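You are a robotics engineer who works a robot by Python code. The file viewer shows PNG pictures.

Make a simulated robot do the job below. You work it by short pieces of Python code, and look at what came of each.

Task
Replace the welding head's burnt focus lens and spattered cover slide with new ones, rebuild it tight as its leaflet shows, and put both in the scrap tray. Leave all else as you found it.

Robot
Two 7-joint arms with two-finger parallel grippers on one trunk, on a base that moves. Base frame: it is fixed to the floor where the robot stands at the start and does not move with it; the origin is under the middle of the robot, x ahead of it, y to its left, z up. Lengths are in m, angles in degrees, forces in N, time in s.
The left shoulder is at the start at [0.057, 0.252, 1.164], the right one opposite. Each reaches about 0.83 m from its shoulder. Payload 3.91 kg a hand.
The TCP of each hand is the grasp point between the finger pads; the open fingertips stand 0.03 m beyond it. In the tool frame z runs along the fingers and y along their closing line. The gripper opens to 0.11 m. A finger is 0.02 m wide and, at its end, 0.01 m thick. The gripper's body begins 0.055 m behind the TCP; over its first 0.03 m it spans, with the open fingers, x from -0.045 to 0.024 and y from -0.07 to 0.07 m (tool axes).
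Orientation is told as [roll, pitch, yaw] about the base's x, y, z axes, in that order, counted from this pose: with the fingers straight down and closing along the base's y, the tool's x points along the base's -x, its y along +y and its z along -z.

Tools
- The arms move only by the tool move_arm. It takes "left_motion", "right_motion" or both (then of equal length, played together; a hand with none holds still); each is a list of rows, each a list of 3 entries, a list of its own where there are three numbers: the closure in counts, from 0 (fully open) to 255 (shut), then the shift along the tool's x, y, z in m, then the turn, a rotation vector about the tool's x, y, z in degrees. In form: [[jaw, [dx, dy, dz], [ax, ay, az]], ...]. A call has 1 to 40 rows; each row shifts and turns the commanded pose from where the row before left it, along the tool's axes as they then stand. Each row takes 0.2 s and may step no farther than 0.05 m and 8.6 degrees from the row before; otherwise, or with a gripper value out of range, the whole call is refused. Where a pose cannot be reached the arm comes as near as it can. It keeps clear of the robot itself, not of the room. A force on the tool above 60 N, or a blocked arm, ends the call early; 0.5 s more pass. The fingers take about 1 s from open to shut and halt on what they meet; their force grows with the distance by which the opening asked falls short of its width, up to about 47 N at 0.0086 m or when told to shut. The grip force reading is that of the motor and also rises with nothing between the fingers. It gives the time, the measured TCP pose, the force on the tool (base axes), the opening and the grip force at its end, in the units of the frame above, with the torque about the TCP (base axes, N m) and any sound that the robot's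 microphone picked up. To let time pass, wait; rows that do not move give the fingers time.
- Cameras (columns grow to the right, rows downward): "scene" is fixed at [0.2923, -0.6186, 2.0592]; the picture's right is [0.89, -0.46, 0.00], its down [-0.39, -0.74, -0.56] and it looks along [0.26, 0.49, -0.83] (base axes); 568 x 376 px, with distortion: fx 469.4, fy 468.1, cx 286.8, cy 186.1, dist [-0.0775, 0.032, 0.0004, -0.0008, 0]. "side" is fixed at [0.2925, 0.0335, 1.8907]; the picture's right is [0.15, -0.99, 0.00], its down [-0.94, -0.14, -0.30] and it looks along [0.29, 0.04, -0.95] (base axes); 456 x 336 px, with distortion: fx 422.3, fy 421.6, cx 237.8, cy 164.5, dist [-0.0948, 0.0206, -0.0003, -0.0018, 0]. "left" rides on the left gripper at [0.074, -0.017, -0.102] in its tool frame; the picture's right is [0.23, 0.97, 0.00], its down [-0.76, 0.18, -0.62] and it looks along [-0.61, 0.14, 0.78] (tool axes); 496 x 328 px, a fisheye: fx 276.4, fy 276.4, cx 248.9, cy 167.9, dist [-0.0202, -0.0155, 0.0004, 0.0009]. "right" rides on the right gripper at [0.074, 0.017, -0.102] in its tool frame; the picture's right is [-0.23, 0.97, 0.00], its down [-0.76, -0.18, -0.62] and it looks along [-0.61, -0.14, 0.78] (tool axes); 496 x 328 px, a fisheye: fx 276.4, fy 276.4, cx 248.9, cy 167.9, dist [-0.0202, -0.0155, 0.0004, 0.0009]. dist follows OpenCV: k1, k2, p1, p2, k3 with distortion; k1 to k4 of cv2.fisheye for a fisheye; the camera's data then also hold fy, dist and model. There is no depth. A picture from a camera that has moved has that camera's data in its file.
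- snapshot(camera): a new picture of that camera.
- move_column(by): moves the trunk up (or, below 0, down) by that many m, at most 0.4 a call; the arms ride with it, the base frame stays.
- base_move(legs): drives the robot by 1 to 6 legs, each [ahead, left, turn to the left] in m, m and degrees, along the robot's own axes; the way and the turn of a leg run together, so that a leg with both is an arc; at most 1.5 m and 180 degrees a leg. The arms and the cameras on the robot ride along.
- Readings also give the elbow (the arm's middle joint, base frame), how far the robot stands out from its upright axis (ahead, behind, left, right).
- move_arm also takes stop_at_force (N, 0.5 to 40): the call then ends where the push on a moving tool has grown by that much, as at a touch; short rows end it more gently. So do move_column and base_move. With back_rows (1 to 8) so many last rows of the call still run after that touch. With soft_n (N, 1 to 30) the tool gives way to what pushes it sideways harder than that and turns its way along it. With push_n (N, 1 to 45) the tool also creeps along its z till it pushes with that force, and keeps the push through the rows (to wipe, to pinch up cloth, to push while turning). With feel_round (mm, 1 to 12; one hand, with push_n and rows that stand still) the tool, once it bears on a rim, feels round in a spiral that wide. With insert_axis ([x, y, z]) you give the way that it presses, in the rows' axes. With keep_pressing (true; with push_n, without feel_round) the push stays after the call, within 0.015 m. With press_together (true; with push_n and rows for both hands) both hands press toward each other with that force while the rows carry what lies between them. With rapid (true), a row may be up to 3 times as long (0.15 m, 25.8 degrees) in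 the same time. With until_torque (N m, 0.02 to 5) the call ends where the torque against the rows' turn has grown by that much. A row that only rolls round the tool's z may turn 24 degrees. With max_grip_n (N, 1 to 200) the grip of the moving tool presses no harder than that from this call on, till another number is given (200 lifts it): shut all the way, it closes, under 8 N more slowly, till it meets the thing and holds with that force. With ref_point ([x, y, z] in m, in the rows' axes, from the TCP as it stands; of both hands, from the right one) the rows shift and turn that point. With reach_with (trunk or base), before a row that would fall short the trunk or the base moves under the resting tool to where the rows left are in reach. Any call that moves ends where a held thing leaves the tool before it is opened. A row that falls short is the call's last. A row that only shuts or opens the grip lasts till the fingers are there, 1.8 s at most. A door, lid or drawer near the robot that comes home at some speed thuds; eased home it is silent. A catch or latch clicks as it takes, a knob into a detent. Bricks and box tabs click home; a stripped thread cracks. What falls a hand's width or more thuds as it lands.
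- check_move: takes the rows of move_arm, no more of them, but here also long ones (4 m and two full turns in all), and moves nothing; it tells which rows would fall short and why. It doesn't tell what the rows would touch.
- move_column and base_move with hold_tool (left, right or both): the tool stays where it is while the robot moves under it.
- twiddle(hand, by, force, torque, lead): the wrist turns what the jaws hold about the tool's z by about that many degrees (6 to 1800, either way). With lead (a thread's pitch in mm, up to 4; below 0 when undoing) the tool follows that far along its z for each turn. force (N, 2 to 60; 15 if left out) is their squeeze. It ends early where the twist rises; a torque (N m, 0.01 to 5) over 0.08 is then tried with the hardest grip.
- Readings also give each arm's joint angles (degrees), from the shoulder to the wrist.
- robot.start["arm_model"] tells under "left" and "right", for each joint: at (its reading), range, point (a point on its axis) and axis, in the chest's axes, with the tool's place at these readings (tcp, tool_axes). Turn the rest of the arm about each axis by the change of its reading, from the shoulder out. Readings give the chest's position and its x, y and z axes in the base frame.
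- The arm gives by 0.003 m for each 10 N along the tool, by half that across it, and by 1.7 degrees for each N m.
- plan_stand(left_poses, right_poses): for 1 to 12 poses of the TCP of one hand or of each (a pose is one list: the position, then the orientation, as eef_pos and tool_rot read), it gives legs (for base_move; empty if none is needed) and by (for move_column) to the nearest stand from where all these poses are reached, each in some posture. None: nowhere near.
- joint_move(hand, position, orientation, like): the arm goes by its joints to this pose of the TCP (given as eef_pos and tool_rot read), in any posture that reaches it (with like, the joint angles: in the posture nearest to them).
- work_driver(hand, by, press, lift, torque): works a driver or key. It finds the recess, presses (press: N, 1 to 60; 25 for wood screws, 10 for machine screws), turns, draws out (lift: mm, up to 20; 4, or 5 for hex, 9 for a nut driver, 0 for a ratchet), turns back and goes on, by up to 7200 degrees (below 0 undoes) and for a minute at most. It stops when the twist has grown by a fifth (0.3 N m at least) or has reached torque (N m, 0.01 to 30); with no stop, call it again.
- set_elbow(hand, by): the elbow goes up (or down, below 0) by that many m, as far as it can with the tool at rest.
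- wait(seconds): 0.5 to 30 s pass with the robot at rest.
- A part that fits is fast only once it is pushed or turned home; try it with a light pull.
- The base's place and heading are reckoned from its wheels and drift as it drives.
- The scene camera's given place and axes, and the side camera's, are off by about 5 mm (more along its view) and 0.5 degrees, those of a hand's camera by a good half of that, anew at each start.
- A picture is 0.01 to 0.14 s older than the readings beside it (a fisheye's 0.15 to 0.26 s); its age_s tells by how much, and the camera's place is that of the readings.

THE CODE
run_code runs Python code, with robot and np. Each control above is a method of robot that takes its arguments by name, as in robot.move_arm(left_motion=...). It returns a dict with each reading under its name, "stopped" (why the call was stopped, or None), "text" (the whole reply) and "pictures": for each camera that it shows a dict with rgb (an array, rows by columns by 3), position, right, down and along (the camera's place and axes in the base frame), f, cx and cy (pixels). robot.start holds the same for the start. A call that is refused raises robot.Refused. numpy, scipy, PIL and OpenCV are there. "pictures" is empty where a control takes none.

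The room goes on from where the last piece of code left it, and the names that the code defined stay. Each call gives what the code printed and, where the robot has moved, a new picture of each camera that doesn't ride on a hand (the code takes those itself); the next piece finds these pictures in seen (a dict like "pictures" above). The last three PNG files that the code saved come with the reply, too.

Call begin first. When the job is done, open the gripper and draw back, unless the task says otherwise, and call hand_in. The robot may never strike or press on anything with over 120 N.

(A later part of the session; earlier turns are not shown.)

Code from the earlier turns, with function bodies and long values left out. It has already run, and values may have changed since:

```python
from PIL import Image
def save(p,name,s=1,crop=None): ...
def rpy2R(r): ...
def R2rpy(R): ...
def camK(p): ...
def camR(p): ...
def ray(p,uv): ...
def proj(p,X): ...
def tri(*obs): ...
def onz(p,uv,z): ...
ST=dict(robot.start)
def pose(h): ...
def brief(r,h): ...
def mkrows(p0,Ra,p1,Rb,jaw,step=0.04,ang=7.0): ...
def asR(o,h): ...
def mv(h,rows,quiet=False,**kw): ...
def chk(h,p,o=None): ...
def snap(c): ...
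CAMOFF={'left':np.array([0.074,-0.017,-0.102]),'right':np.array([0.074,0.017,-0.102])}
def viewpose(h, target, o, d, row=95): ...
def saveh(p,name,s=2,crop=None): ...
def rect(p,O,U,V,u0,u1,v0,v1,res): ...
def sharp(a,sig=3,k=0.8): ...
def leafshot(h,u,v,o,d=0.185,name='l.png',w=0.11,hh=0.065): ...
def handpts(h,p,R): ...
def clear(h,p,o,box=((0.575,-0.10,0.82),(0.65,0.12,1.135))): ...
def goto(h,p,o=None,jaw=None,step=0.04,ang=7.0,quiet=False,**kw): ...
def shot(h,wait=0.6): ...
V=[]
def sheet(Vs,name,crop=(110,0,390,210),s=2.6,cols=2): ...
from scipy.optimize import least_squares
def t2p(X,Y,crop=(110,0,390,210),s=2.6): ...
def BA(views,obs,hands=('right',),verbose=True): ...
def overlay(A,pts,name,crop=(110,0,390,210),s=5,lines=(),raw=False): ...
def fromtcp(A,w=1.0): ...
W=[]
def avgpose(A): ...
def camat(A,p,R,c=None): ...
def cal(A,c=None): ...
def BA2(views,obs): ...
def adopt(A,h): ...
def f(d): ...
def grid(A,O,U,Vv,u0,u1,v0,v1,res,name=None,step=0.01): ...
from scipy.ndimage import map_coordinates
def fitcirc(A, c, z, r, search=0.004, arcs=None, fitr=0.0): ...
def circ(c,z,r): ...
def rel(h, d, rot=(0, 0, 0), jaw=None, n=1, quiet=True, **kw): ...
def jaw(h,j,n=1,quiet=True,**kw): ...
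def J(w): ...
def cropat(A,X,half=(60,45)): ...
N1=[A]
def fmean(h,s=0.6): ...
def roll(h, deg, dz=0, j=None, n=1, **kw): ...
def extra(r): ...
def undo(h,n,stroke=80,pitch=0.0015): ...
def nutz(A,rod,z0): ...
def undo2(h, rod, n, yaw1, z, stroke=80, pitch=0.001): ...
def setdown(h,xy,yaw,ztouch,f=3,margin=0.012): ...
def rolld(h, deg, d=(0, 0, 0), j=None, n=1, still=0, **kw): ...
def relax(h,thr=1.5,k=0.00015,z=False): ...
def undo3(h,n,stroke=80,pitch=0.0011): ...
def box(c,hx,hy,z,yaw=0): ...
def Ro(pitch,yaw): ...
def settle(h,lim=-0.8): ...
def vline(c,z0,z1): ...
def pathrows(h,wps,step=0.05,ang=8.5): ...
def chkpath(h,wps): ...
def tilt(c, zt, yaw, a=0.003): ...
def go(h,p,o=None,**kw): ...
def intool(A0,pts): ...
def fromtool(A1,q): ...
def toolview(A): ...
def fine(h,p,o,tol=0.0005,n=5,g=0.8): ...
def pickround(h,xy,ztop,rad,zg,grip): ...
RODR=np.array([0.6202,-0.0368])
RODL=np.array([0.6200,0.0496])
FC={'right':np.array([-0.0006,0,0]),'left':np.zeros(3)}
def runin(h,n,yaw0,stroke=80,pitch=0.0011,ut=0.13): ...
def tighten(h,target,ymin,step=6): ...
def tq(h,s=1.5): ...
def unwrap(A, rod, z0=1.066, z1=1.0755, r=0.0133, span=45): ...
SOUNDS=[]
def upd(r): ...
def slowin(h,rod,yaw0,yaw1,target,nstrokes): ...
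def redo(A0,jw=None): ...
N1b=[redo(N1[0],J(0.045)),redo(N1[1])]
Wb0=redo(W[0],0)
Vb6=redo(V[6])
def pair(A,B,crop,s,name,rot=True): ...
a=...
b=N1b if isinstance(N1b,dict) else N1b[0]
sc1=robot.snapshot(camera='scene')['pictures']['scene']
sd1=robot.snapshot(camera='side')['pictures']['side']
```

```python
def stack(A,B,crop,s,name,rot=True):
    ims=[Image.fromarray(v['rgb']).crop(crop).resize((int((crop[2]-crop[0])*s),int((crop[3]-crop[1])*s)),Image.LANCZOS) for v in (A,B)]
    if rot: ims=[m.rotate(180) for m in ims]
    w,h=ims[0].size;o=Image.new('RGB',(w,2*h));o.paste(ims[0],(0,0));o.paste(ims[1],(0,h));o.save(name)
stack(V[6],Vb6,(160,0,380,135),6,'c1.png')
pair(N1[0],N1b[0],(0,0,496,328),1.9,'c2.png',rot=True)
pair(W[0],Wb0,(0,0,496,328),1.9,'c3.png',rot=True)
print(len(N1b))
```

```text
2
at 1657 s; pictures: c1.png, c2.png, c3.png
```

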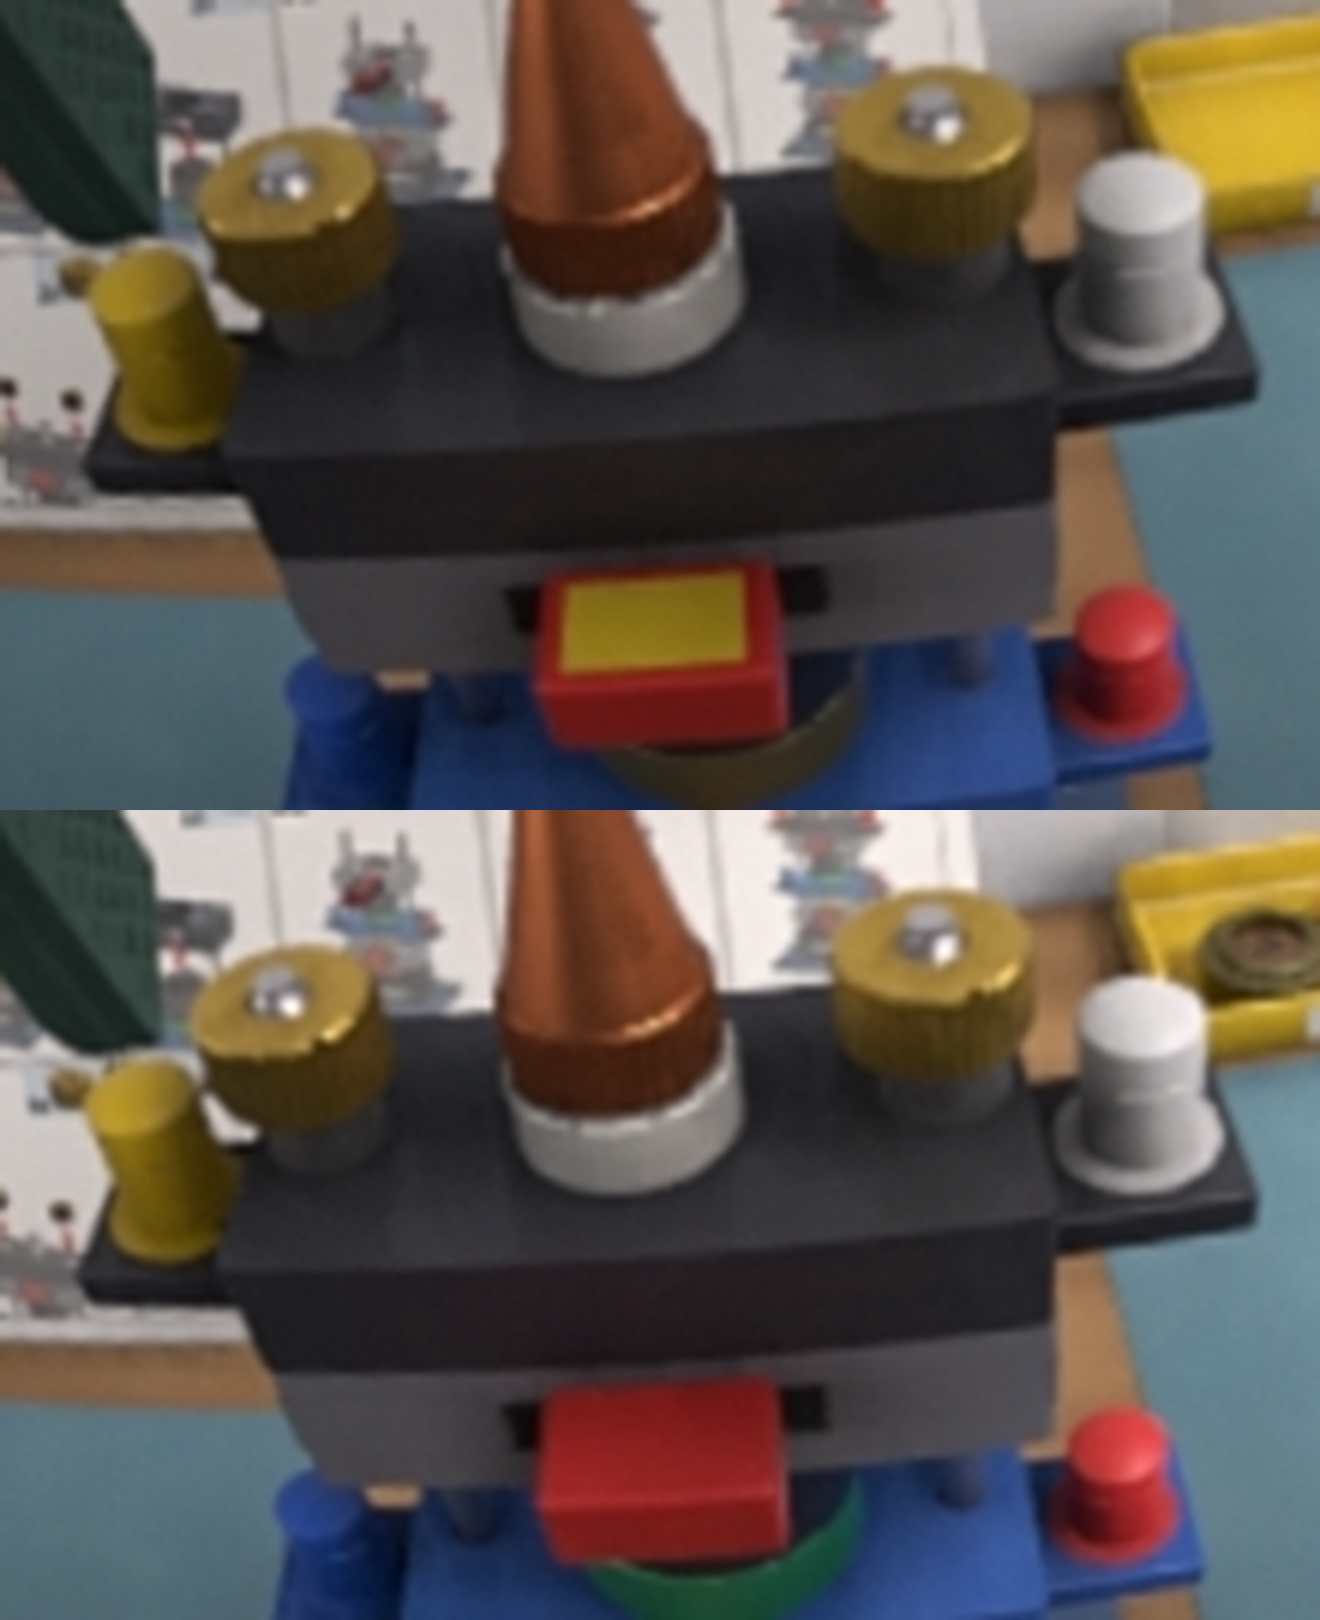

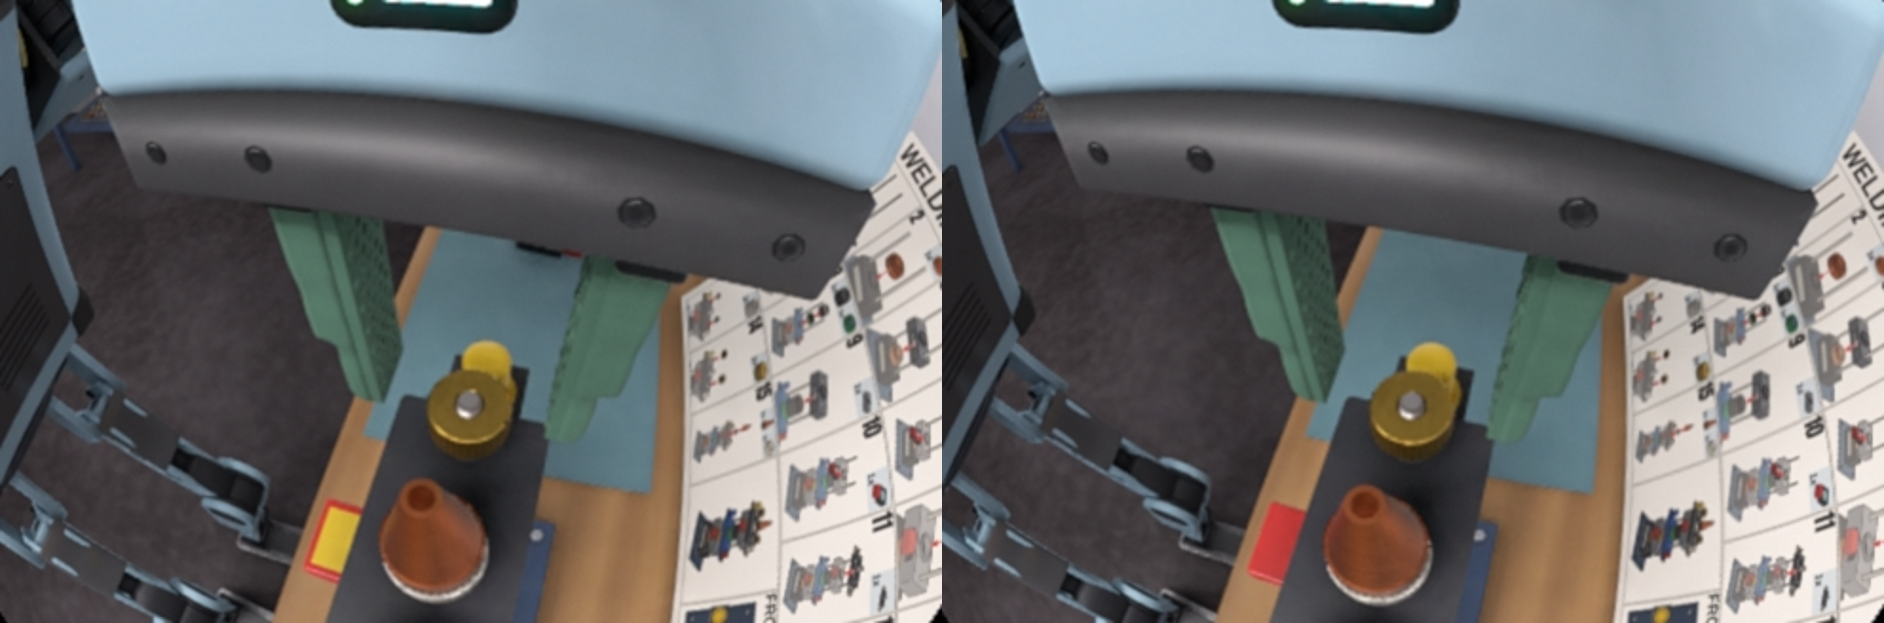

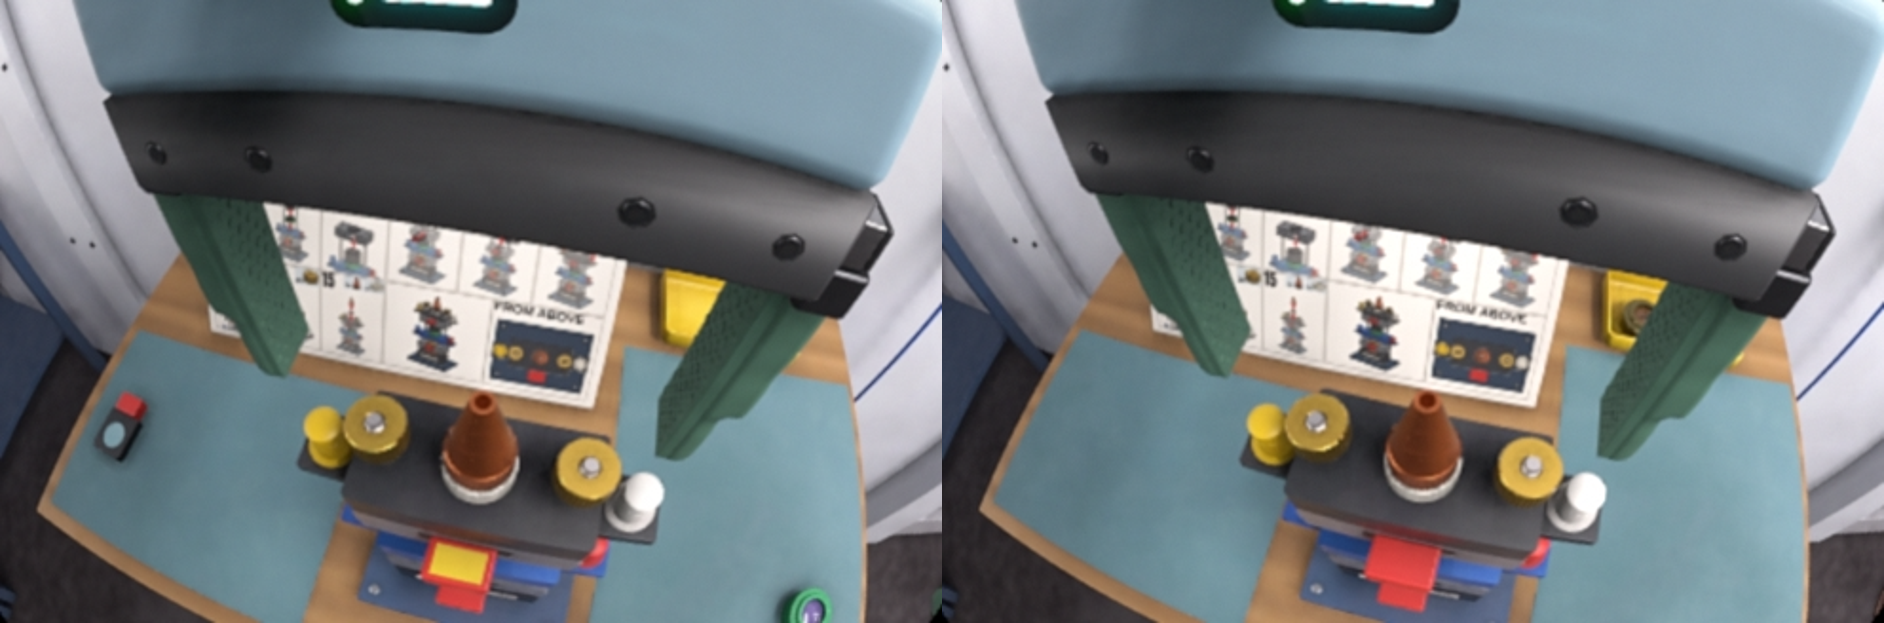

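```python
from scipy.ndimage import gaussian_filter
def reg(A,B,mask,chan=None):
    a=A['rgb'].astype(float);b=B['rgb'].astype(float)
    ys,xs=np.nonzero(mask)
    a=np.stack([gaussian_filter(a[...,c],0.6) for c in range(3)],-1);b=np.stack([gaussian_filter(b[...,c],0.6) for c in range(3)],-1)
    va=a[ys,xs]
    def f(d):
        vb=np.stack([map_coordinates(b[...,c],[ys+d[1],xs+d[0]],order=3,mode='nearest') for c in range(3)],-1)
        r=[]
        for c in range(3):
            M_=np.c_[vb[:,c],np.ones(len(ys))];k_=np.linalg.lstsq(M_,va[:,c],rcond=None)[0];r.append(M_@k_-va[:,c])
        return np.concatenate(r)
    s=least_squares(f,[0.5,-1.0],loss='soft_l1',f_scale=5,diff_step=0.01)
    return s.x
def Z2P(X,Y): return 380-X/6-0.5,135-Y/6-0.5
yy,xx=np.mgrid[:328,:496]
def disc(X,Y,r0,r1,ay=1):
    u,v=Z2P(X,Y);rr=np.hypot(xx-u,(yy-v)/ay)*6;return (rr>=r0)&(rr<=r1)
def boxm(X0,Y0,X1,Y1):
    u0,v0=Z2P(X1,Y1);u1,v1=Z2P(X0,Y0);return (xx>=u0)&(xx<=u1)&(yy>=v0)&(yy<=v1)
for nm,m in [('rodL',disc(285,175,0,42)),('nutL far edge',boxm(240,112,350,142)),('nutL near edge',boxm(230,215,340,260)),('nutL bottom',boxm(260,290,350,325)),
             ('rodR',disc(933,113,0,42)),('nutR far edge',boxm(880,50,990,78)),('nutR near edge',boxm(870,155,990,200)),('nutR bottom',boxm(890,240,990,280)),
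             ('yellowcap',disc(150,340,0,110)),('whitecap',disc(1140,260,0,110)),('ceramic',disc(625,320,0,130)),('redcap',disc(1125,660,0,85)),('bluecap',disc(325,700,0,60)),('housing R',boxm(1020,480,1090,640)),('housing L',boxm(250,520,360,680))]:
    print(nm,np.round(reg(V[6],Vb6,m),2))
B=cal(V[6]);print('px per mm z at nut',proj(B,np.r_[RODL,1.078])-proj(B,np.r_[RODL,1.077]),proj(B,np.r_[RODR,1.078])-proj(B,np.r_[RODR,1.077]))
```

```text
rodL [ 0.97 -1.33]
nutL far edge [ 1.27 -1.01]
nutL near edge [ 0.64 -1.55]
nutL bottom [ 0.72 -1.03]
rodR [ 0.3  -1.74]
nutR far edge [ 0.56 -2.17]
nutR near edge [ 2.23 -2.41]
nutR bottom [-0.4  -1.85]
yellowcap [ 0.86 -0.3 ]
whitecap [-0.02 -2.26]
ceramic [ 0.07 -1.43]
redcap [ 1.19 -2.02]
bluecap [ 1.61 -1.02]
housing R [ 0.27 -1.86]
housing L [ 0.79 -0.61]
px per mm z at nut [0.3258 0.976 ] [0.0803 1.0354]
at 1657 s; pictures: none, as the robot has not moved
```

```python
import linecache
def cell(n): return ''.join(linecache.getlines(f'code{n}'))
print(undo.__code__.co_filename,slowin.__code__.co_filename,redo.__code__.co_filename,tighten.__code__.co_filename,fmean.__code__.co_filename)
a=int(slowin.__code__.co_filename[4:]);b=int(redo.__code__.co_filename[4:])
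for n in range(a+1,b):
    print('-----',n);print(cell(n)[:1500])
a=int(fmean.__code__.co_filename[4:]);b=int(undo.__code__.co_filename[4:])
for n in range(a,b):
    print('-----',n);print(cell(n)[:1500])
```

```text
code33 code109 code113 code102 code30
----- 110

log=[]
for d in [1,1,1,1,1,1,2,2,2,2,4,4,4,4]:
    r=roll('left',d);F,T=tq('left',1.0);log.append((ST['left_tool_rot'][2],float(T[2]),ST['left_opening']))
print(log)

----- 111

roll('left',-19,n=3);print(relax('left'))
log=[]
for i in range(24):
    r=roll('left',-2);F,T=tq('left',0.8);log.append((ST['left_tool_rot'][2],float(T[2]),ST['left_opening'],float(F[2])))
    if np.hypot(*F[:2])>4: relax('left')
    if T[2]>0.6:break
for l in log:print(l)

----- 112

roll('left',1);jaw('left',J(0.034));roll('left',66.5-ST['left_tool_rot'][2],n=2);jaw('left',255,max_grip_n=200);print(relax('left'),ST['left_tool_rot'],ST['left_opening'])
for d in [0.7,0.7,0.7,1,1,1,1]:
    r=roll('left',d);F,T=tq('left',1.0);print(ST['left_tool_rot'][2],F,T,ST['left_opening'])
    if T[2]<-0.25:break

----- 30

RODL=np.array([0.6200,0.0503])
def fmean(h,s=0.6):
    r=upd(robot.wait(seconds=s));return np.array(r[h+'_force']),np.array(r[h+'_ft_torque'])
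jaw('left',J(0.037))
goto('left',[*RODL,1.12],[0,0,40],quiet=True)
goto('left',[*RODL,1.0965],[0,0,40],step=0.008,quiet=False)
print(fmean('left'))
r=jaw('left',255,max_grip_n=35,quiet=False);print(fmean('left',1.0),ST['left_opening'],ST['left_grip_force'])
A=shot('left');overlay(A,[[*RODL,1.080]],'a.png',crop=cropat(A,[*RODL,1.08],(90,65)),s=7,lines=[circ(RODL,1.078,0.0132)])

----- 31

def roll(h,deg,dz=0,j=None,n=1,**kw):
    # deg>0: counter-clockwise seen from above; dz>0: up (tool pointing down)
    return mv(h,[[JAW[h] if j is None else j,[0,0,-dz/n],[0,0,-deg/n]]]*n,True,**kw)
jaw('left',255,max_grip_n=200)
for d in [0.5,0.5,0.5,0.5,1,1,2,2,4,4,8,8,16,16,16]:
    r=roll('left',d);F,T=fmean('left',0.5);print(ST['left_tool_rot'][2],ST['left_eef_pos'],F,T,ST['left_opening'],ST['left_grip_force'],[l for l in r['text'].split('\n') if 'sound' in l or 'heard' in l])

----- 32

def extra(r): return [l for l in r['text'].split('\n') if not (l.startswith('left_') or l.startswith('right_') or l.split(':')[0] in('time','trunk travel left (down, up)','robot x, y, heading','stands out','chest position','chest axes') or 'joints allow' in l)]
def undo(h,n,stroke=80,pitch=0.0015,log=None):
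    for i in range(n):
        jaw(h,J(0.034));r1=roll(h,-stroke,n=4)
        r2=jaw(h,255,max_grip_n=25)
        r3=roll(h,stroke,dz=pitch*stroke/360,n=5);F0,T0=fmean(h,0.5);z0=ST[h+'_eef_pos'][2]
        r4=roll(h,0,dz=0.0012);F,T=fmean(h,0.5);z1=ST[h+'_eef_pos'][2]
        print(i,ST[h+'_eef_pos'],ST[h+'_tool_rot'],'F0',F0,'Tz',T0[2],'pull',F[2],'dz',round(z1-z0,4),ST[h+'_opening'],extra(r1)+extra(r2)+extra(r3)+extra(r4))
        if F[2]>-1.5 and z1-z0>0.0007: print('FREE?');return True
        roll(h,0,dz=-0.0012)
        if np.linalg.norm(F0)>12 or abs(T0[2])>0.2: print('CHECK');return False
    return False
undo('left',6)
at 1657 s; pictures: none, as the robot has not moved
```

```python
h='right'
print(chkpath(h,[([0.56,-0.03,1.19],[0,-20,0]),([0.60,-0.06,1.19],[0,0,-40]),([*RODR,1.17],[0,0,-80.5]),([*RODR,1.096],[0,0,-80.5])]))
go(h,[0.56,-0.03,1.19],[0,-20,0]);go(h,[0.60,-0.06,1.19],[0,0,-40],jaw=J(0.035));go(h,[*RODR,1.17],[0,0,-80.5])
go(h,[*RODR,1.125],[0,0,-80.5],step=0.02);print(fine(h,[*RODR,1.125],[0,0,-80.5],n=3))
A=shot(h);overlay(A,[[*RODR,1.080]],'a.png',crop=cropat(A,[*RODR,1.08],(90,65)),s=7,lines=[circ(RODR,1.077,0.0127)])
print(ST['right_eef_pos'],ST['right_tool_rot'],ST['right_opening'],fmean(h,1.5))
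```

```text
[2, 8, 13, 15] every row is in reach
True
(array([-0.0002, -0.0004,  0.0003]), array([-0.04  , -0.262 , -0.2131]))
[0.6204, -0.0359, 1.1249] [-0.2, 0.1, -80.3] 0.0349 (array([ 0.9,  0.2, -0.6]), array([0.  , 0.  , 0.02]))
at 1667 s; pictures: scene, side, a.png
```

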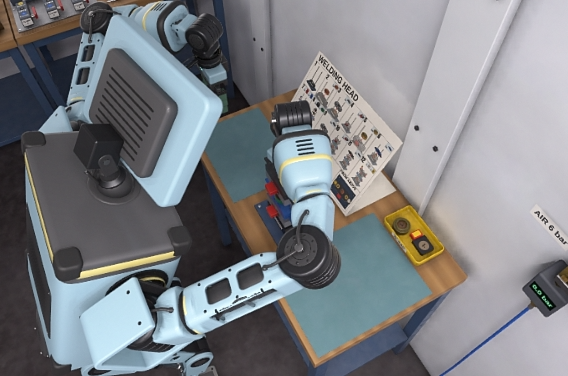

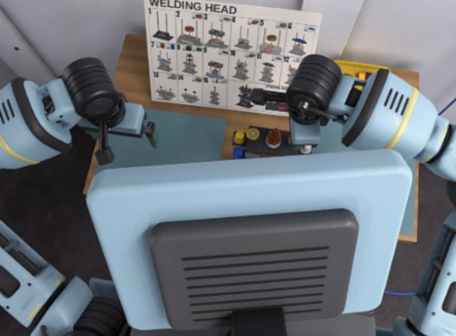

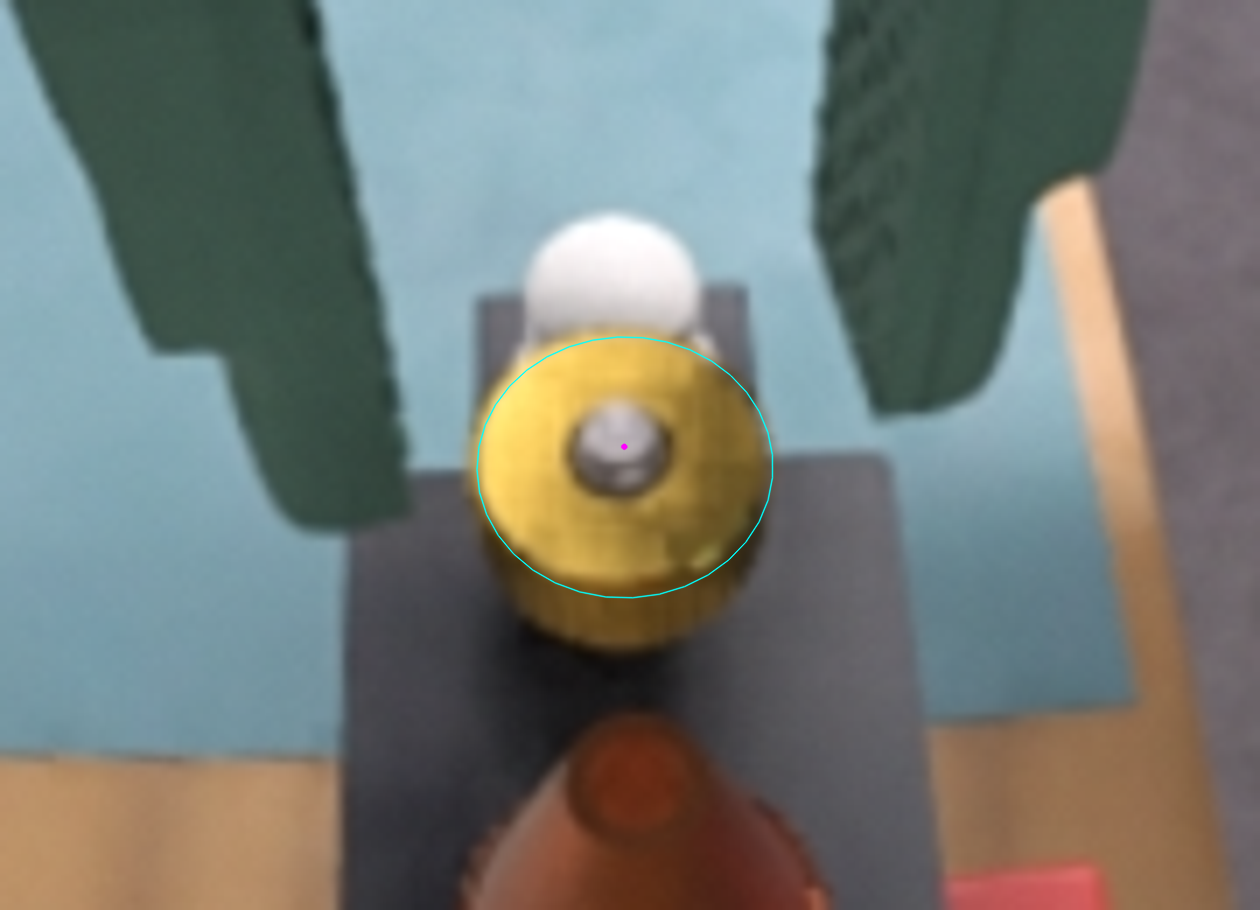

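```python
h='right'
rel(h,[0,0,-0.030],n=4,stop_at_force=5)
print(ST['right_eef_pos'],fmean(h,1.0))
jaw(h,255,max_grip_n=12);print(relax(h),ST['right_opening'],ST['right_tool_rot'])
jaw(h,255,max_grip_n=200,n=3);print(relax(h),ST['right_opening'],ST['right_tool_rot']);print(relax(h),ST['right_opening'],ST['right_tool_rot'])
for d in [0.4,0.4,0.4,0.4,0.4,0.5,0.5,0.7,1,1]:
    r=roll(h,d);t_end=r['right_ft_torque'][2];F,T=tq(h,1.0);print(ST['right_tool_rot'][2],F,t_end,T[2],ST['right_opening'],extra(r))
    if T[2]<-0.23:break
```

```text
[0.62, -0.0346, 1.0947] (array([-0.5,  0.5,  0.3]), array([-0.02,  0.02, -0.03]))
(array([-1.2, -0.1,  0.3]), array([ 0.01, -0.05,  0.  ]), array([0., 0., 0.])) 0.0257 [-0.2, 0.1, -80.7]
(array([ 0.9, -0.3,  0.4]), array([-0.02, -0.01,  0.  ]), array([0., 0., 0.])) 0.0249 [-0.2, 0.1, -80.7]
(array([-0.2,  0.2, -0.1]), array([0.01, 0.01, 0.04]), array([0., 0., 0.])) 0.0249 [-0.2, 0.1, -80.7]
-80.2 [-0.1  0.4  0.2] -0.14 -0.09 0.0249 []
-79.8 [-0.3  1.  -0.5] -0.25 -0.06 0.0249 []
-79.3 [ 0.2 -0.4  0. ] -0.05 -0.05 0.0249 []
-79.3 [ 0.   0.4 -0.3] -0.06 -0.03 0.0249 []
-78.9 [-0.4  0.2  0.7] -0.26 -0.04 0.0249 []
-78.3 [-0.8  0.  -0.1] -0.24 -0.03 0.0249 []
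-77.8 [-2.7  0.8  0.3] -0.2 -0.06 0.0249 []
-76.9 [0.4 0.8 1.1] -0.27 -0.06 0.0249 []
-76.0 [-1.3 -1.3 -0.6] -0.2 -0.06 0.0249 []
-75.0 [-0.5  0.3  0.7] -0.23 -0.05 0.0249 []
at 1686 s; pictures: scene, side
```

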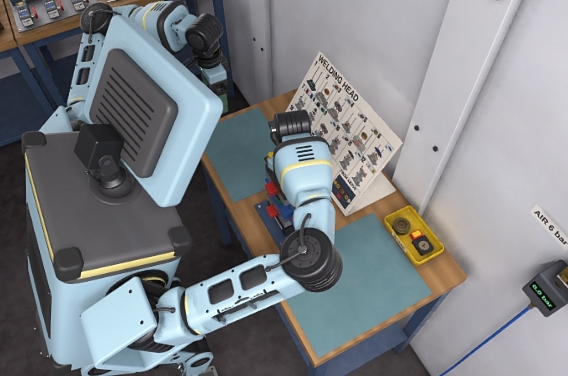

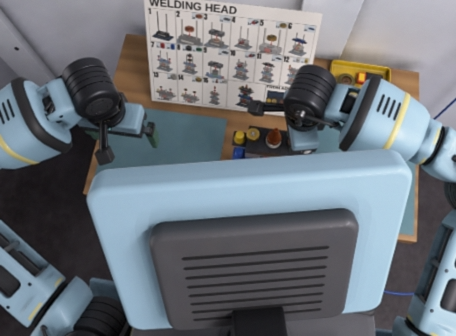

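```python
h='right'
lg=[]
for i in range(10):
    r=rolld(h,2.5,-FC[h]*2.5/80);t_end=r['right_ft_torque'][2];F,T,d=relax(h,thr=2.5,z=True);lg.append((ST['right_tool_rot'][2],t_end,float(T[2]),ST['right_opening'],r['time']))
for l in lg:print(l)
print('back')
lg=[]
for i in range(14):
    r=rolld(h,-2.5,FC[h]*2.5/80);t_end=r['right_ft_torque'][2];F,T,d=relax(h,thr=2.5,z=True);lg.append((ST['right_tool_rot'][2],t_end,float(T[2]),ST['right_opening'],r['time']))
    if T[2]>0.3 or ST['right_tool_rot'][2]<-79:break
for l in lg:print(l)
```

```text
(-72.7, -0.28, -0.08, 0.0249, 1686.7)
(-70.1, -0.29, -0.06, 0.0249, 1687.7)
(-67.8, -0.29, -0.03, 0.0249, 1688.7)
(-65.3, -0.23, -0.1, 0.0249, 1689.6)
(-62.7, -0.28, -0.09, 0.0249, 1690.9)
(-60.0, -0.28, -0.08, 0.0249, 1691.9)
(-57.6, -0.23, -0.08, 0.0249, 1692.9)
(-54.9, -0.31, -0.12, 0.0249, 1694.1)
(-52.7, -0.26, -0.05, 0.0249, 1695.6)
(-50.1, -0.26, -0.05, 0.0249, 1696.6)
back
(-52.1, 0.3, 0.16, 0.0249, 1697.6)
(-54.6, 0.21, 0.12, 0.0249, 1698.8)
(-56.9, 0.3, 0.14, 0.0249, 1700.7)
(-59.6, 0.36, 0.22, 0.0249, 1701.7)
(-62.3, 0.26, 0.13, 0.0249, 1703.2)
(-64.4, 0.29, 0.16, 0.0249, 1704.7)
(-67.1, 0.33, 0.27, 0.0249, 1705.6)
(-69.5, 0.32, 0.22, 0.0249, 1706.6)
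(-72.3, 0.38, 0.17, 0.0249, 1707.7)
(-74.6, 0.34, 0.12, 0.0249, 1708.7)
(-76.8, 0.3, 0.16, 0.0249, 1709.6)
(-79.7, 0.27, 0.15, 0.0249, 1710.6)
at 1711 s; pictures: scene, side
```

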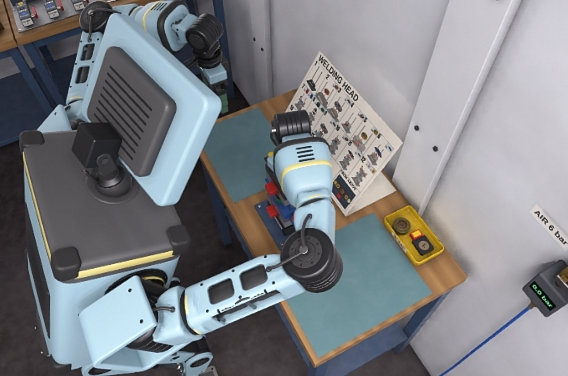

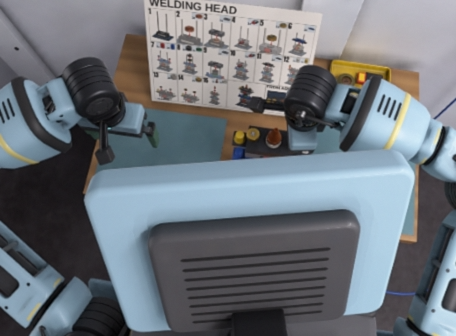

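```python
h='right'
for i in range(10):
    r=rolld(h,-0.7);t_end=r['right_ft_torque'][2];F,T=tq(h,1.0);print(ST['right_tool_rot'][2],F,t_end,T[2],ST['right_opening'],extra(r))
    if T[2]>0.42:break
print(tq(h,2.0),ST['right_tool_rot'])
```

```text
-80.3 [ 2.2 -1.3 -0.2] 0.28 0.16 0.0249 []
-81.2 [ 4.7  0.7 -0.5] 0.3 0.1 0.0249 []
-81.7 [3.7 0.4 0.8] 0.25 0.14 0.0249 []
-82.1 [ 3.6 -1.6 -0.3] 0.35 0.34 0.0249 []
-82.5 [4.3 0.8 0.1] 0.42 0.37 0.0249 []
-83.3 [ 4.3  1.1 -0.3] 0.43 0.43 0.0253 []
(array([ 3.7,  1.4, -1.3]), array([ 0.03, -0.08,  0.46])) [0.0, 0.4, -83.3]
at 1721 s; pictures: scene, side
```

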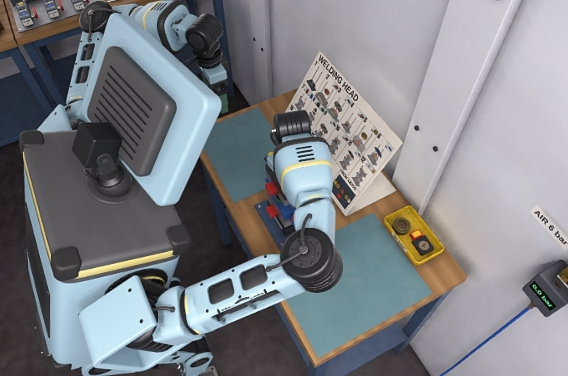

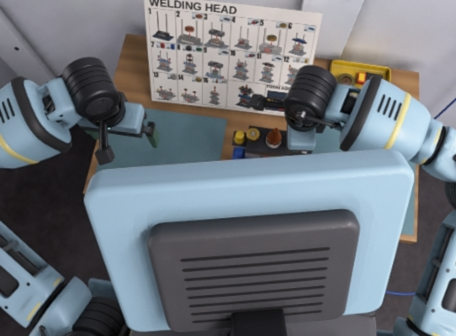

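```python
h='right'
def stroke(h,rod,y0,total,step,z=1.0955):
    jaw(h,J(0.034));go(h,[*rod,z],[0,0,y0],ang=8.5);jaw(h,255,max_grip_n=200,n=2);relax(h);relax(h);out=[]
    for i in range(int(round(abs(total/step)))):
        r=rolld(h,step,-FC[h]*step/80+[0,0,0.0012*step/360]);te=r[h+'_ft_torque'][2];F,T,d=relax(h,thr=2.5,z=True)
        out.append((ST[h+'_tool_rot'][2],te,float(T[2]),ST[h+'_opening']))
        if step<0 and T[2]>0.36: break
    return out
roll(h,1.0)
PROF=[]
for s in range(3):
    o_=stroke(h,RODR,-112,60,6);PROF.append(o_);print([x[1] for x in o_],[x[2] for x in o_],[x[3] for x in o_][::3],ST['right_eef_pos'])
    if np.mean([abs(x[1]) for x in o_[-4:]])<0.08:break
```

```text
[-0.24, -0.16, -0.27, -0.18, -0.25, -0.18, -0.3, -0.21, -0.28, -0.2] [-0.08, -0.09, -0.08, -0.1, -0.08, -0.12, -0.13, -0.09, -0.11, -0.06] [0.0253, 0.0253, 0.0253, 0.0253] [0.6199, -0.0354, 1.0959]
[-0.22, -0.22, -0.21, -0.15, -0.23, -0.18, -0.22, -0.18, -0.19, -0.16] [-0.06, -0.07, -0.08, -0.04, -0.13, -0.05, -0.06, -0.06, -0.11, -0.08] [0.025, 0.025, 0.025, 0.025] [0.6194, -0.0369, 1.0957]
[-0.18, -0.13, -0.16, -0.15, -0.12, -0.14, -0.13, -0.08, -0.11, -0.08] [-0.06, -0.07, -0.04, -0.08, -0.02, -0.05, -0.09, -0.04, -0.04, -0.04] [0.0252, 0.0252, 0.0252, 0.0252] [0.6202, -0.0372, 1.097]
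at 1771 s; pictures: scene, side
```

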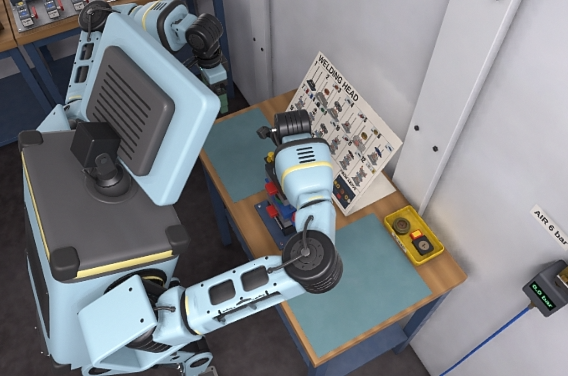

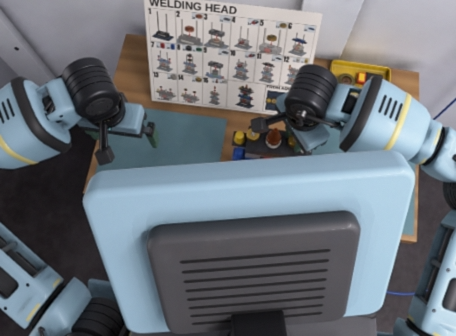

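```python
print(CAMOFF)
for a in W: 
    B=cal(a);print(a['hand'],B['tcp'],R2rpy(B['R']),B['position'])
```

```text
{'left': array([ 0.074, -0.017, -0.102]), 'right': array([ 0.074,  0.017, -0.102])}
left [0.6119 0.0083 1.1655] [0.0267 0.107  0.0576] [ 0.5418 -0.0077  1.2671]
left [0.6197 0.0107 1.1667] [  0.1373  -0.1922 -60.1534] [0.5705 0.0639 1.2678]
left [0.6191 0.0098 1.1642] [ 0.0538 -0.144  45.2149] [ 0.5807 -0.0516  1.2654]
left [0.6191 0.0001 1.1655] [ 0.2135  0.112  89.8797] [ 0.6352 -0.0701  1.267 ]
at 1771 s; pictures: none, as the robot has not moved
```

```python
for o in ([0,-30,-50],[0,-35,-40],[0,-25,-55],[0,-30,-30]):
  for d in (0.20,0.23):
    p=viewpose('left',[0.62,0.0,1.03],o,d,row=70)
    PL=handpts('left',p,rpy2R(o));m=1
    for yw in (-52,-80,-112):
        PR=handpts('right',np.r_[RODR,1.096],rpy2R([0,0,yw]))
        m=min(m,min(np.linalg.norm(a-b)-ra-rb for a,ra in PL for b,rb in PR))
    print(o,d,p,p+rpy2R(o)@CAMOFF['left'],clear('left',p,o,box=((0.575,-0.09,0.82),(0.65,0.10,1.09))),round(m,3));chkpath('left',[(p,o)])
```

```text
[0, -30, -50] 0.2 [0.601  0.0269 1.1125] [0.514  0.1041 1.1638] (np.float64(-0.002), np.float64(0.208), np.float64(0.25)) -0.031
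[7] every row is in reach
[0, -30, -50] 0.23 [0.585  0.0425 1.1326] [0.498  0.1197 1.1839] (np.float64(0.005), np.float64(0.231), np.float64(0.27)) -0.028
[7] every row is in reach
[0, -35, -40] 0.2 [0.5912 0.0277 1.1093] [0.489  0.0913 1.1504] (np.float64(-0.012), np.float64(0.219), np.float64(0.248)) -0.024
[7] every row is in reach
[0, -35, -40] 0.23 [0.5715 0.0414 1.1274] [0.4693 0.105  1.1685] (np.float64(0.001), np.float64(0.245), np.float64(0.266)) -0.016
[7] every row is in reach
[0, -25, -55] 0.2 [0.6076 0.0225 1.115 ] [0.5304 0.103  1.1762] (np.float64(0.001), np.float64(0.202), np.float64(0.251)) -0.041
[8] every row is in reach
[0, -25, -55] 0.23 [0.5941 0.0379 1.137 ] [0.517  0.1184 1.1981] (np.float64(0.008), np.float64(0.224), np.float64(0.273)) -0.02
[8] every row is in reach
[0, -30, -30] 0.2 [0.5929 0.0188 1.1125] [0.4847 0.0616 1.1638] (np.float64(-0.012), np.float64(0.227), np.float64(0.25)) -0.03
[6] every row is in reach
[0, -30, -30] 0.23 [0.5726 0.028  1.1326] [0.4644 0.0708 1.1839] (np.float64(0.005), np.float64(0.254), np.float64(0.27)) -0.023
[6] every row is in reach
at 1771 s; pictures: scene, side
```

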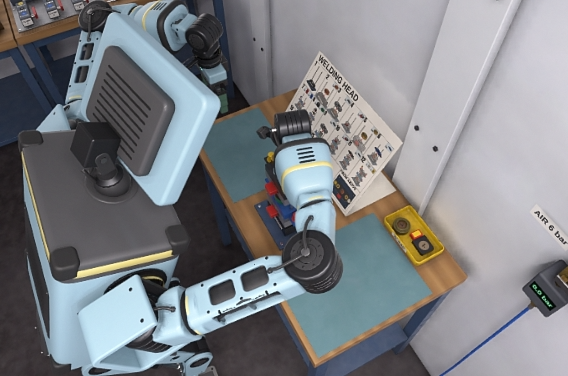

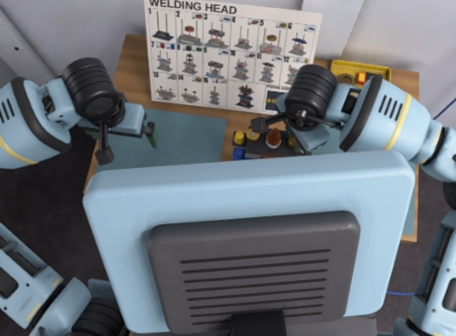

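```python
h='left';best=[]
DN=np.array([-0.7609,0.178,-0.624]);AL=np.array([-0.6076,0.1421,0.7814]);RT_=np.cross(DN,AL)
PRs=[handpts('right',np.r_[RODR,1.096],rpy2R([0,0,yw])) for yw in (-52,-80,-112)]
PRa=np.array([np.r_[a,r] for P in PRs for a,r in P])
tg=np.array([[0.60,-0.06,1.05],[0.60,0.06,1.05],[0.60,0,0.97],[0.62,-0.038,1.075]])
for pit in (-10,-20,-30,-40):
  for yw in (-60,-45,-30,-15,0):
    o=[0,pit,yw];R=rpy2R(o)
    for x in np.arange(0.48,0.62,0.02):
      for y in np.arange(0.06,0.2,0.02):
        for z in np.arange(0.98,1.1,0.02):
            p=np.array([x,y,z]);c=p+R@CAMOFF[h];v=(tg-c)@R;dist=np.linalg.norm(v,axis=1);v/=dist[:,None]
            th=np.arccos(v@AL);rr=np.c_[v@RT_,v@DN];uv=rr/np.linalg.norm(rr,axis=1)[:,None]*th[:,None]*272+[249,168]
            if uv[:,0].max()>480 or uv[:,0].min()<15 or uv[:,1].min()<10 or uv[:,1].max()>165 or dist[3]>0.27:continue
            PL=np.array([np.r_[a,r] for a,r in handpts(h,p,R)])
            m=(np.linalg.norm(PL[:,None,:3]-PRa[None,:,:3],axis=2)-PL[:,None,3]-PRa[None,:,3]).min()
            if m<0.035:continue
            cl=clear(h,p,o,box=((0.575,-0.09,0.82),(0.65,0.10,1.09)))
            if cl[0]<0.025:continue
            best.append((round(dist[3],3),o,p,round(m,3),cl[0],uv.round().tolist()))
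best.sort(key=lambda t:t[0])
for b in best[:8]:print(b)
for b in best[:4]:chkpath(h,[(b[2]+[-0.02,0.08,0.02],b[1]),(b[2],b[1])])
```

```text
at 1771 s; pictures: none, as the robot has not moved
```

```python
best=[];cnt=[0,0,0]
tg=np.array([[0.60,-0.06,1.05],[0.60,0.06,1.05],[0.60,0,0.98],[0.62,-0.038,1.075]])
for pit in (-20,-30,-40,-50):
  for yw in (-60,-45,-30,-15,0):
    o=[0,pit,yw];R=rpy2R(o)
    for x in np.arange(0.44,0.62,0.02):
      for y in np.arange(0.06,0.24,0.02):
        for z in np.arange(0.98,1.16,0.02):
            p=np.array([x,y,z]);c=p+R@CAMOFF[h];v=(tg-c)@R;dist=np.linalg.norm(v,axis=1);v/=dist[:,None]
            th=np.arccos(v@AL);rr=np.c_[v@RT_,v@DN];uv=rr/np.linalg.norm(rr,axis=1)[:,None]*th[:,None]*272+[249,168]
            if uv[:,0].max()>480 or uv[:,0].min()<15 or uv[:,1].min()<10 or uv[:,1].max()>185 or dist[3]>0.33:continue
            cnt[0]+=1
            PL=np.array([np.r_[a,r] for a,r in handpts(h,p,R)])
            m=(np.linalg.norm(PL[:,None,:3]-PRa[None,:,:3],axis=2)-PL[:,None,3]-PRa[None,:,3]).min()
            if m<0.035:continue
            cnt[1]+=1
            cl=clear(h,p,o,box=((0.575,-0.09,0.82),(0.65,0.10,1.09)))
            if cl[0]<0.025:continue
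            best.append((round(dist[3],3),o,p,round(m,3),cl[0],uv.round().tolist()))
best.sort(key=lambda t:t[0]);print(cnt)
for b in best[:10]:print(b)
for b in best[:5]:chkpath(h,[(b[2]+[-0.02,0.08,0.02],b[1]),(b[2],b[1])])
```

```text
[2439, 1561, 0]
(np.float64(0.263), [0, -30, 0], array([0.52, 0.12, 1.08]), np.float64(0.04), np.float64(0.028), [[35.0, 127.0], [158.0, 149.0], [118.0, 71.0], [54.0, 165.0]])
(np.float64(0.264), [0, -50, -15], array([0.52, 0.08, 1.04]), np.float64(0.038), np.float64(0.028), [[105.0, 153.0], [232.0, 177.0], [179.0, 83.0], [131.0, 185.0]])
(np.float64(0.266), [0, -30, -15], array([0.54, 0.12, 1.08]), np.float64(0.04), np.float64(0.025), [[64.0, 142.0], [179.0, 149.0], [138.0, 79.0], [84.0, 177.0]])
(np.float64(0.267), [0, -50, 0], array([0.5 , 0.08, 1.04]), np.float64(0.041), np.float64(0.04), [[75.0, 147.0], [205.0, 172.0], [154.0, 79.0], [100.0, 179.0]])
(np.float64(0.27), [0, -30, 0], array([0.5 , 0.1 , 1.08]), np.float64(0.042), np.float64(0.048), [[61.0, 140.0], [183.0, 163.0], [140.0, 86.0], [79.0, 177.0]])
(np.float64(0.27), [0, -40, -30], array([0.54, 0.1 , 1.08]), np.float64(0.035), np.float64(0.035), [[122.0, 139.0], [232.0, 140.0], [186.0, 69.0], [145.0, 170.0]])
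(np.float64(0.27), [0, -40, -15], array([0.5 , 0.06, 1.08]), np.float64(0.035), np.float64(0.031), [[138.0, 141.0], [264.0, 155.0], [211.0, 79.0], [161.0, 173.0]])
(np.float64(0.271), [0, -20, 0], array([0.52, 0.14, 1.08]), np.float64(0.039), np.float64(0.033), [[16.0, 140.0], [130.0, 163.0], [97.0, 91.0], [31.0, 179.0]])
(np.float64(0.271), [0, -40, -15], array([0.52, 0.1 , 1.06]), np.float64(0.041), np.float64(0.041), [[89.0, 151.0], [209.0, 166.0], [161.0, 85.0], [112.0, 184.0]])
(np.float64(0.271), [0, -40, 0], array([0.5 , 0.1 , 1.06]), np.float64(0.045), np.float64(0.044), [[58.0, 141.0], [182.0, 164.0], [136.0, 79.0], [80.0, 176.0]])
[4, 6] left hand would fall short: row 4 (row 4: joint 4 at its end (1 is at the shoulder); short by 0.018 m and 5.0 degrees; another posture of the arm reaches the last pose; with reach_with the robot looks for a place from which the rows are in reach)
[7, 9] left hand would fall short: row 5, 6, 7 (row 5: joint 4 at its end (1 is at the shoulder); short by 0.024 m and 7.0 degrees; the last pose is in reach with the trunk moved by 0.05 m; with reach_with the robot looks for a place from which the rows are in reach)
[4, 6] left hand would fall short: row 4 (row 4: joint 4 at its end (1 is at the shoulder); short by 0.004 m and 1.0 degrees; another posture of the arm reaches the last pose; with reach_with the robot looks for a place from which the rows are in reach)
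[6, 8] left hand would fall short: row 4, 5, 6 (row 4: joint 4 at its end (1 is at the shoulder); short by 0.024 m and 7.0 degrees; the last pose is in reach with the trunk moved by 0.05 m; with reach_with the robot looks for a place from which the rows are in reach)
[4, 6] left hand would fall short: row 4 (row 4: joint 4 at its end (1 is at the shoulder); short by 0.033 m and 7.0 degrees; another posture of the arm reaches the last pose; with reach_with the robot looks for a place from which the rows are in reach)
at 1771 s; pictures: scene, side
```

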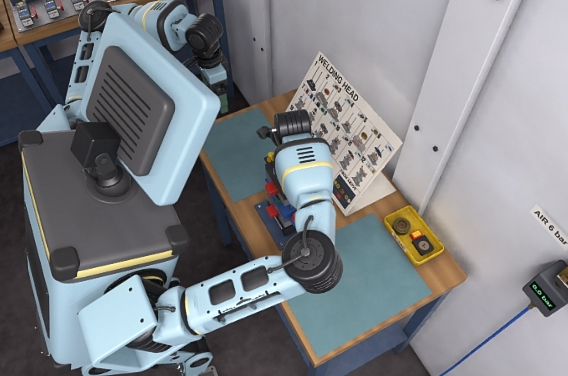

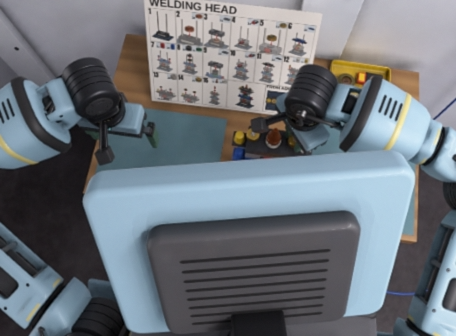

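```python
h='right'
for s in range(2):
    o_=stroke(h,RODR,-112,60,6,z=1.0965);PROF.append(o_);print([x[1] for x in o_],[x[2] for x in o_],[x[3] for x in o_][::3],ST['right_eef_pos'])
jaw(h,J(0.035));go(h,[*RODR,1.0965],[0,0,-80]);go(h,[*RODR,1.17],[0,0,-80],step=0.02)
go(h,[0.60,-0.06,1.19],[0,0,-40]);go(h,[0.56,-0.03,1.19],[0,-20,0],jaw=0)
Vc6=redo(V[6])
stack(Vb6,Vc6,(160,0,380,135),6,'c1.png')
MS=[('rodL',disc(280,182,0,42)),('nutL',disc(295,220,45,110)),('rodR',disc(933,125,0,42)),('nutR far edge',boxm(880,55,990,90)),('nutR bottom',boxm(890,245,990,290)),
             ('yellowcap',disc(150,345,0,110)),('whitecap',disc(1140,272,0,110)),('ceramic',disc(625,328,0,130)),('redcap',disc(1120,672,0,85)),('bluecap',disc(320,706,0,60)),('housing R',boxm(1020,490,1090,650)),('housing L',boxm(250,525,360,685)),('tab',boxm(510,550,820,765))]
for nm,m in MS: print(nm,np.round(reg(Vb6,Vc6,m),2))
```

```text
[-0.11, -0.16, -0.16, -0.04, -0.1, -0.16, -0.1, -0.1, -0.13, -0.1] [-0.05, -0.06, -0.06, 0.02, -0.02, -0.06, -0.03, -0.01, -0.04, -0.05] [0.0252, 0.0252, 0.0252, 0.0252] [0.6201, -0.0376, 1.0958]
[-0.12, -0.07, -0.08, -0.08, -0.11, -0.09, -0.07, -0.08, -0.06, -0.09] [-0.08, -0.04, -0.06, -0.04, -0.04, -0.05, -0.04, -0.04, -0.04, -0.03] [0.0252, 0.0252, 0.0252, 0.0252] [0.618, -0.0363, 1.0961]
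rodL [-1.99  0.42]
nutL [-2.08  0.27]
rodR [-0.83  0.7 ]
nutR far edge [-1.44  1.18]
nutR bottom [-0.43  1.24]
yellowcap [-1.76 -0.23]
whitecap [-0.17  1.33]
ceramic [-0.62  0.7 ]
redcap [-0.98  1.14]
bluecap [-1.81  0.32]
housing R [-0.76  1.24]
housing L [-1.71  0.19]
tab [-1.4   0.98]
at 1818 s; pictures: scene, side, c1.png
```

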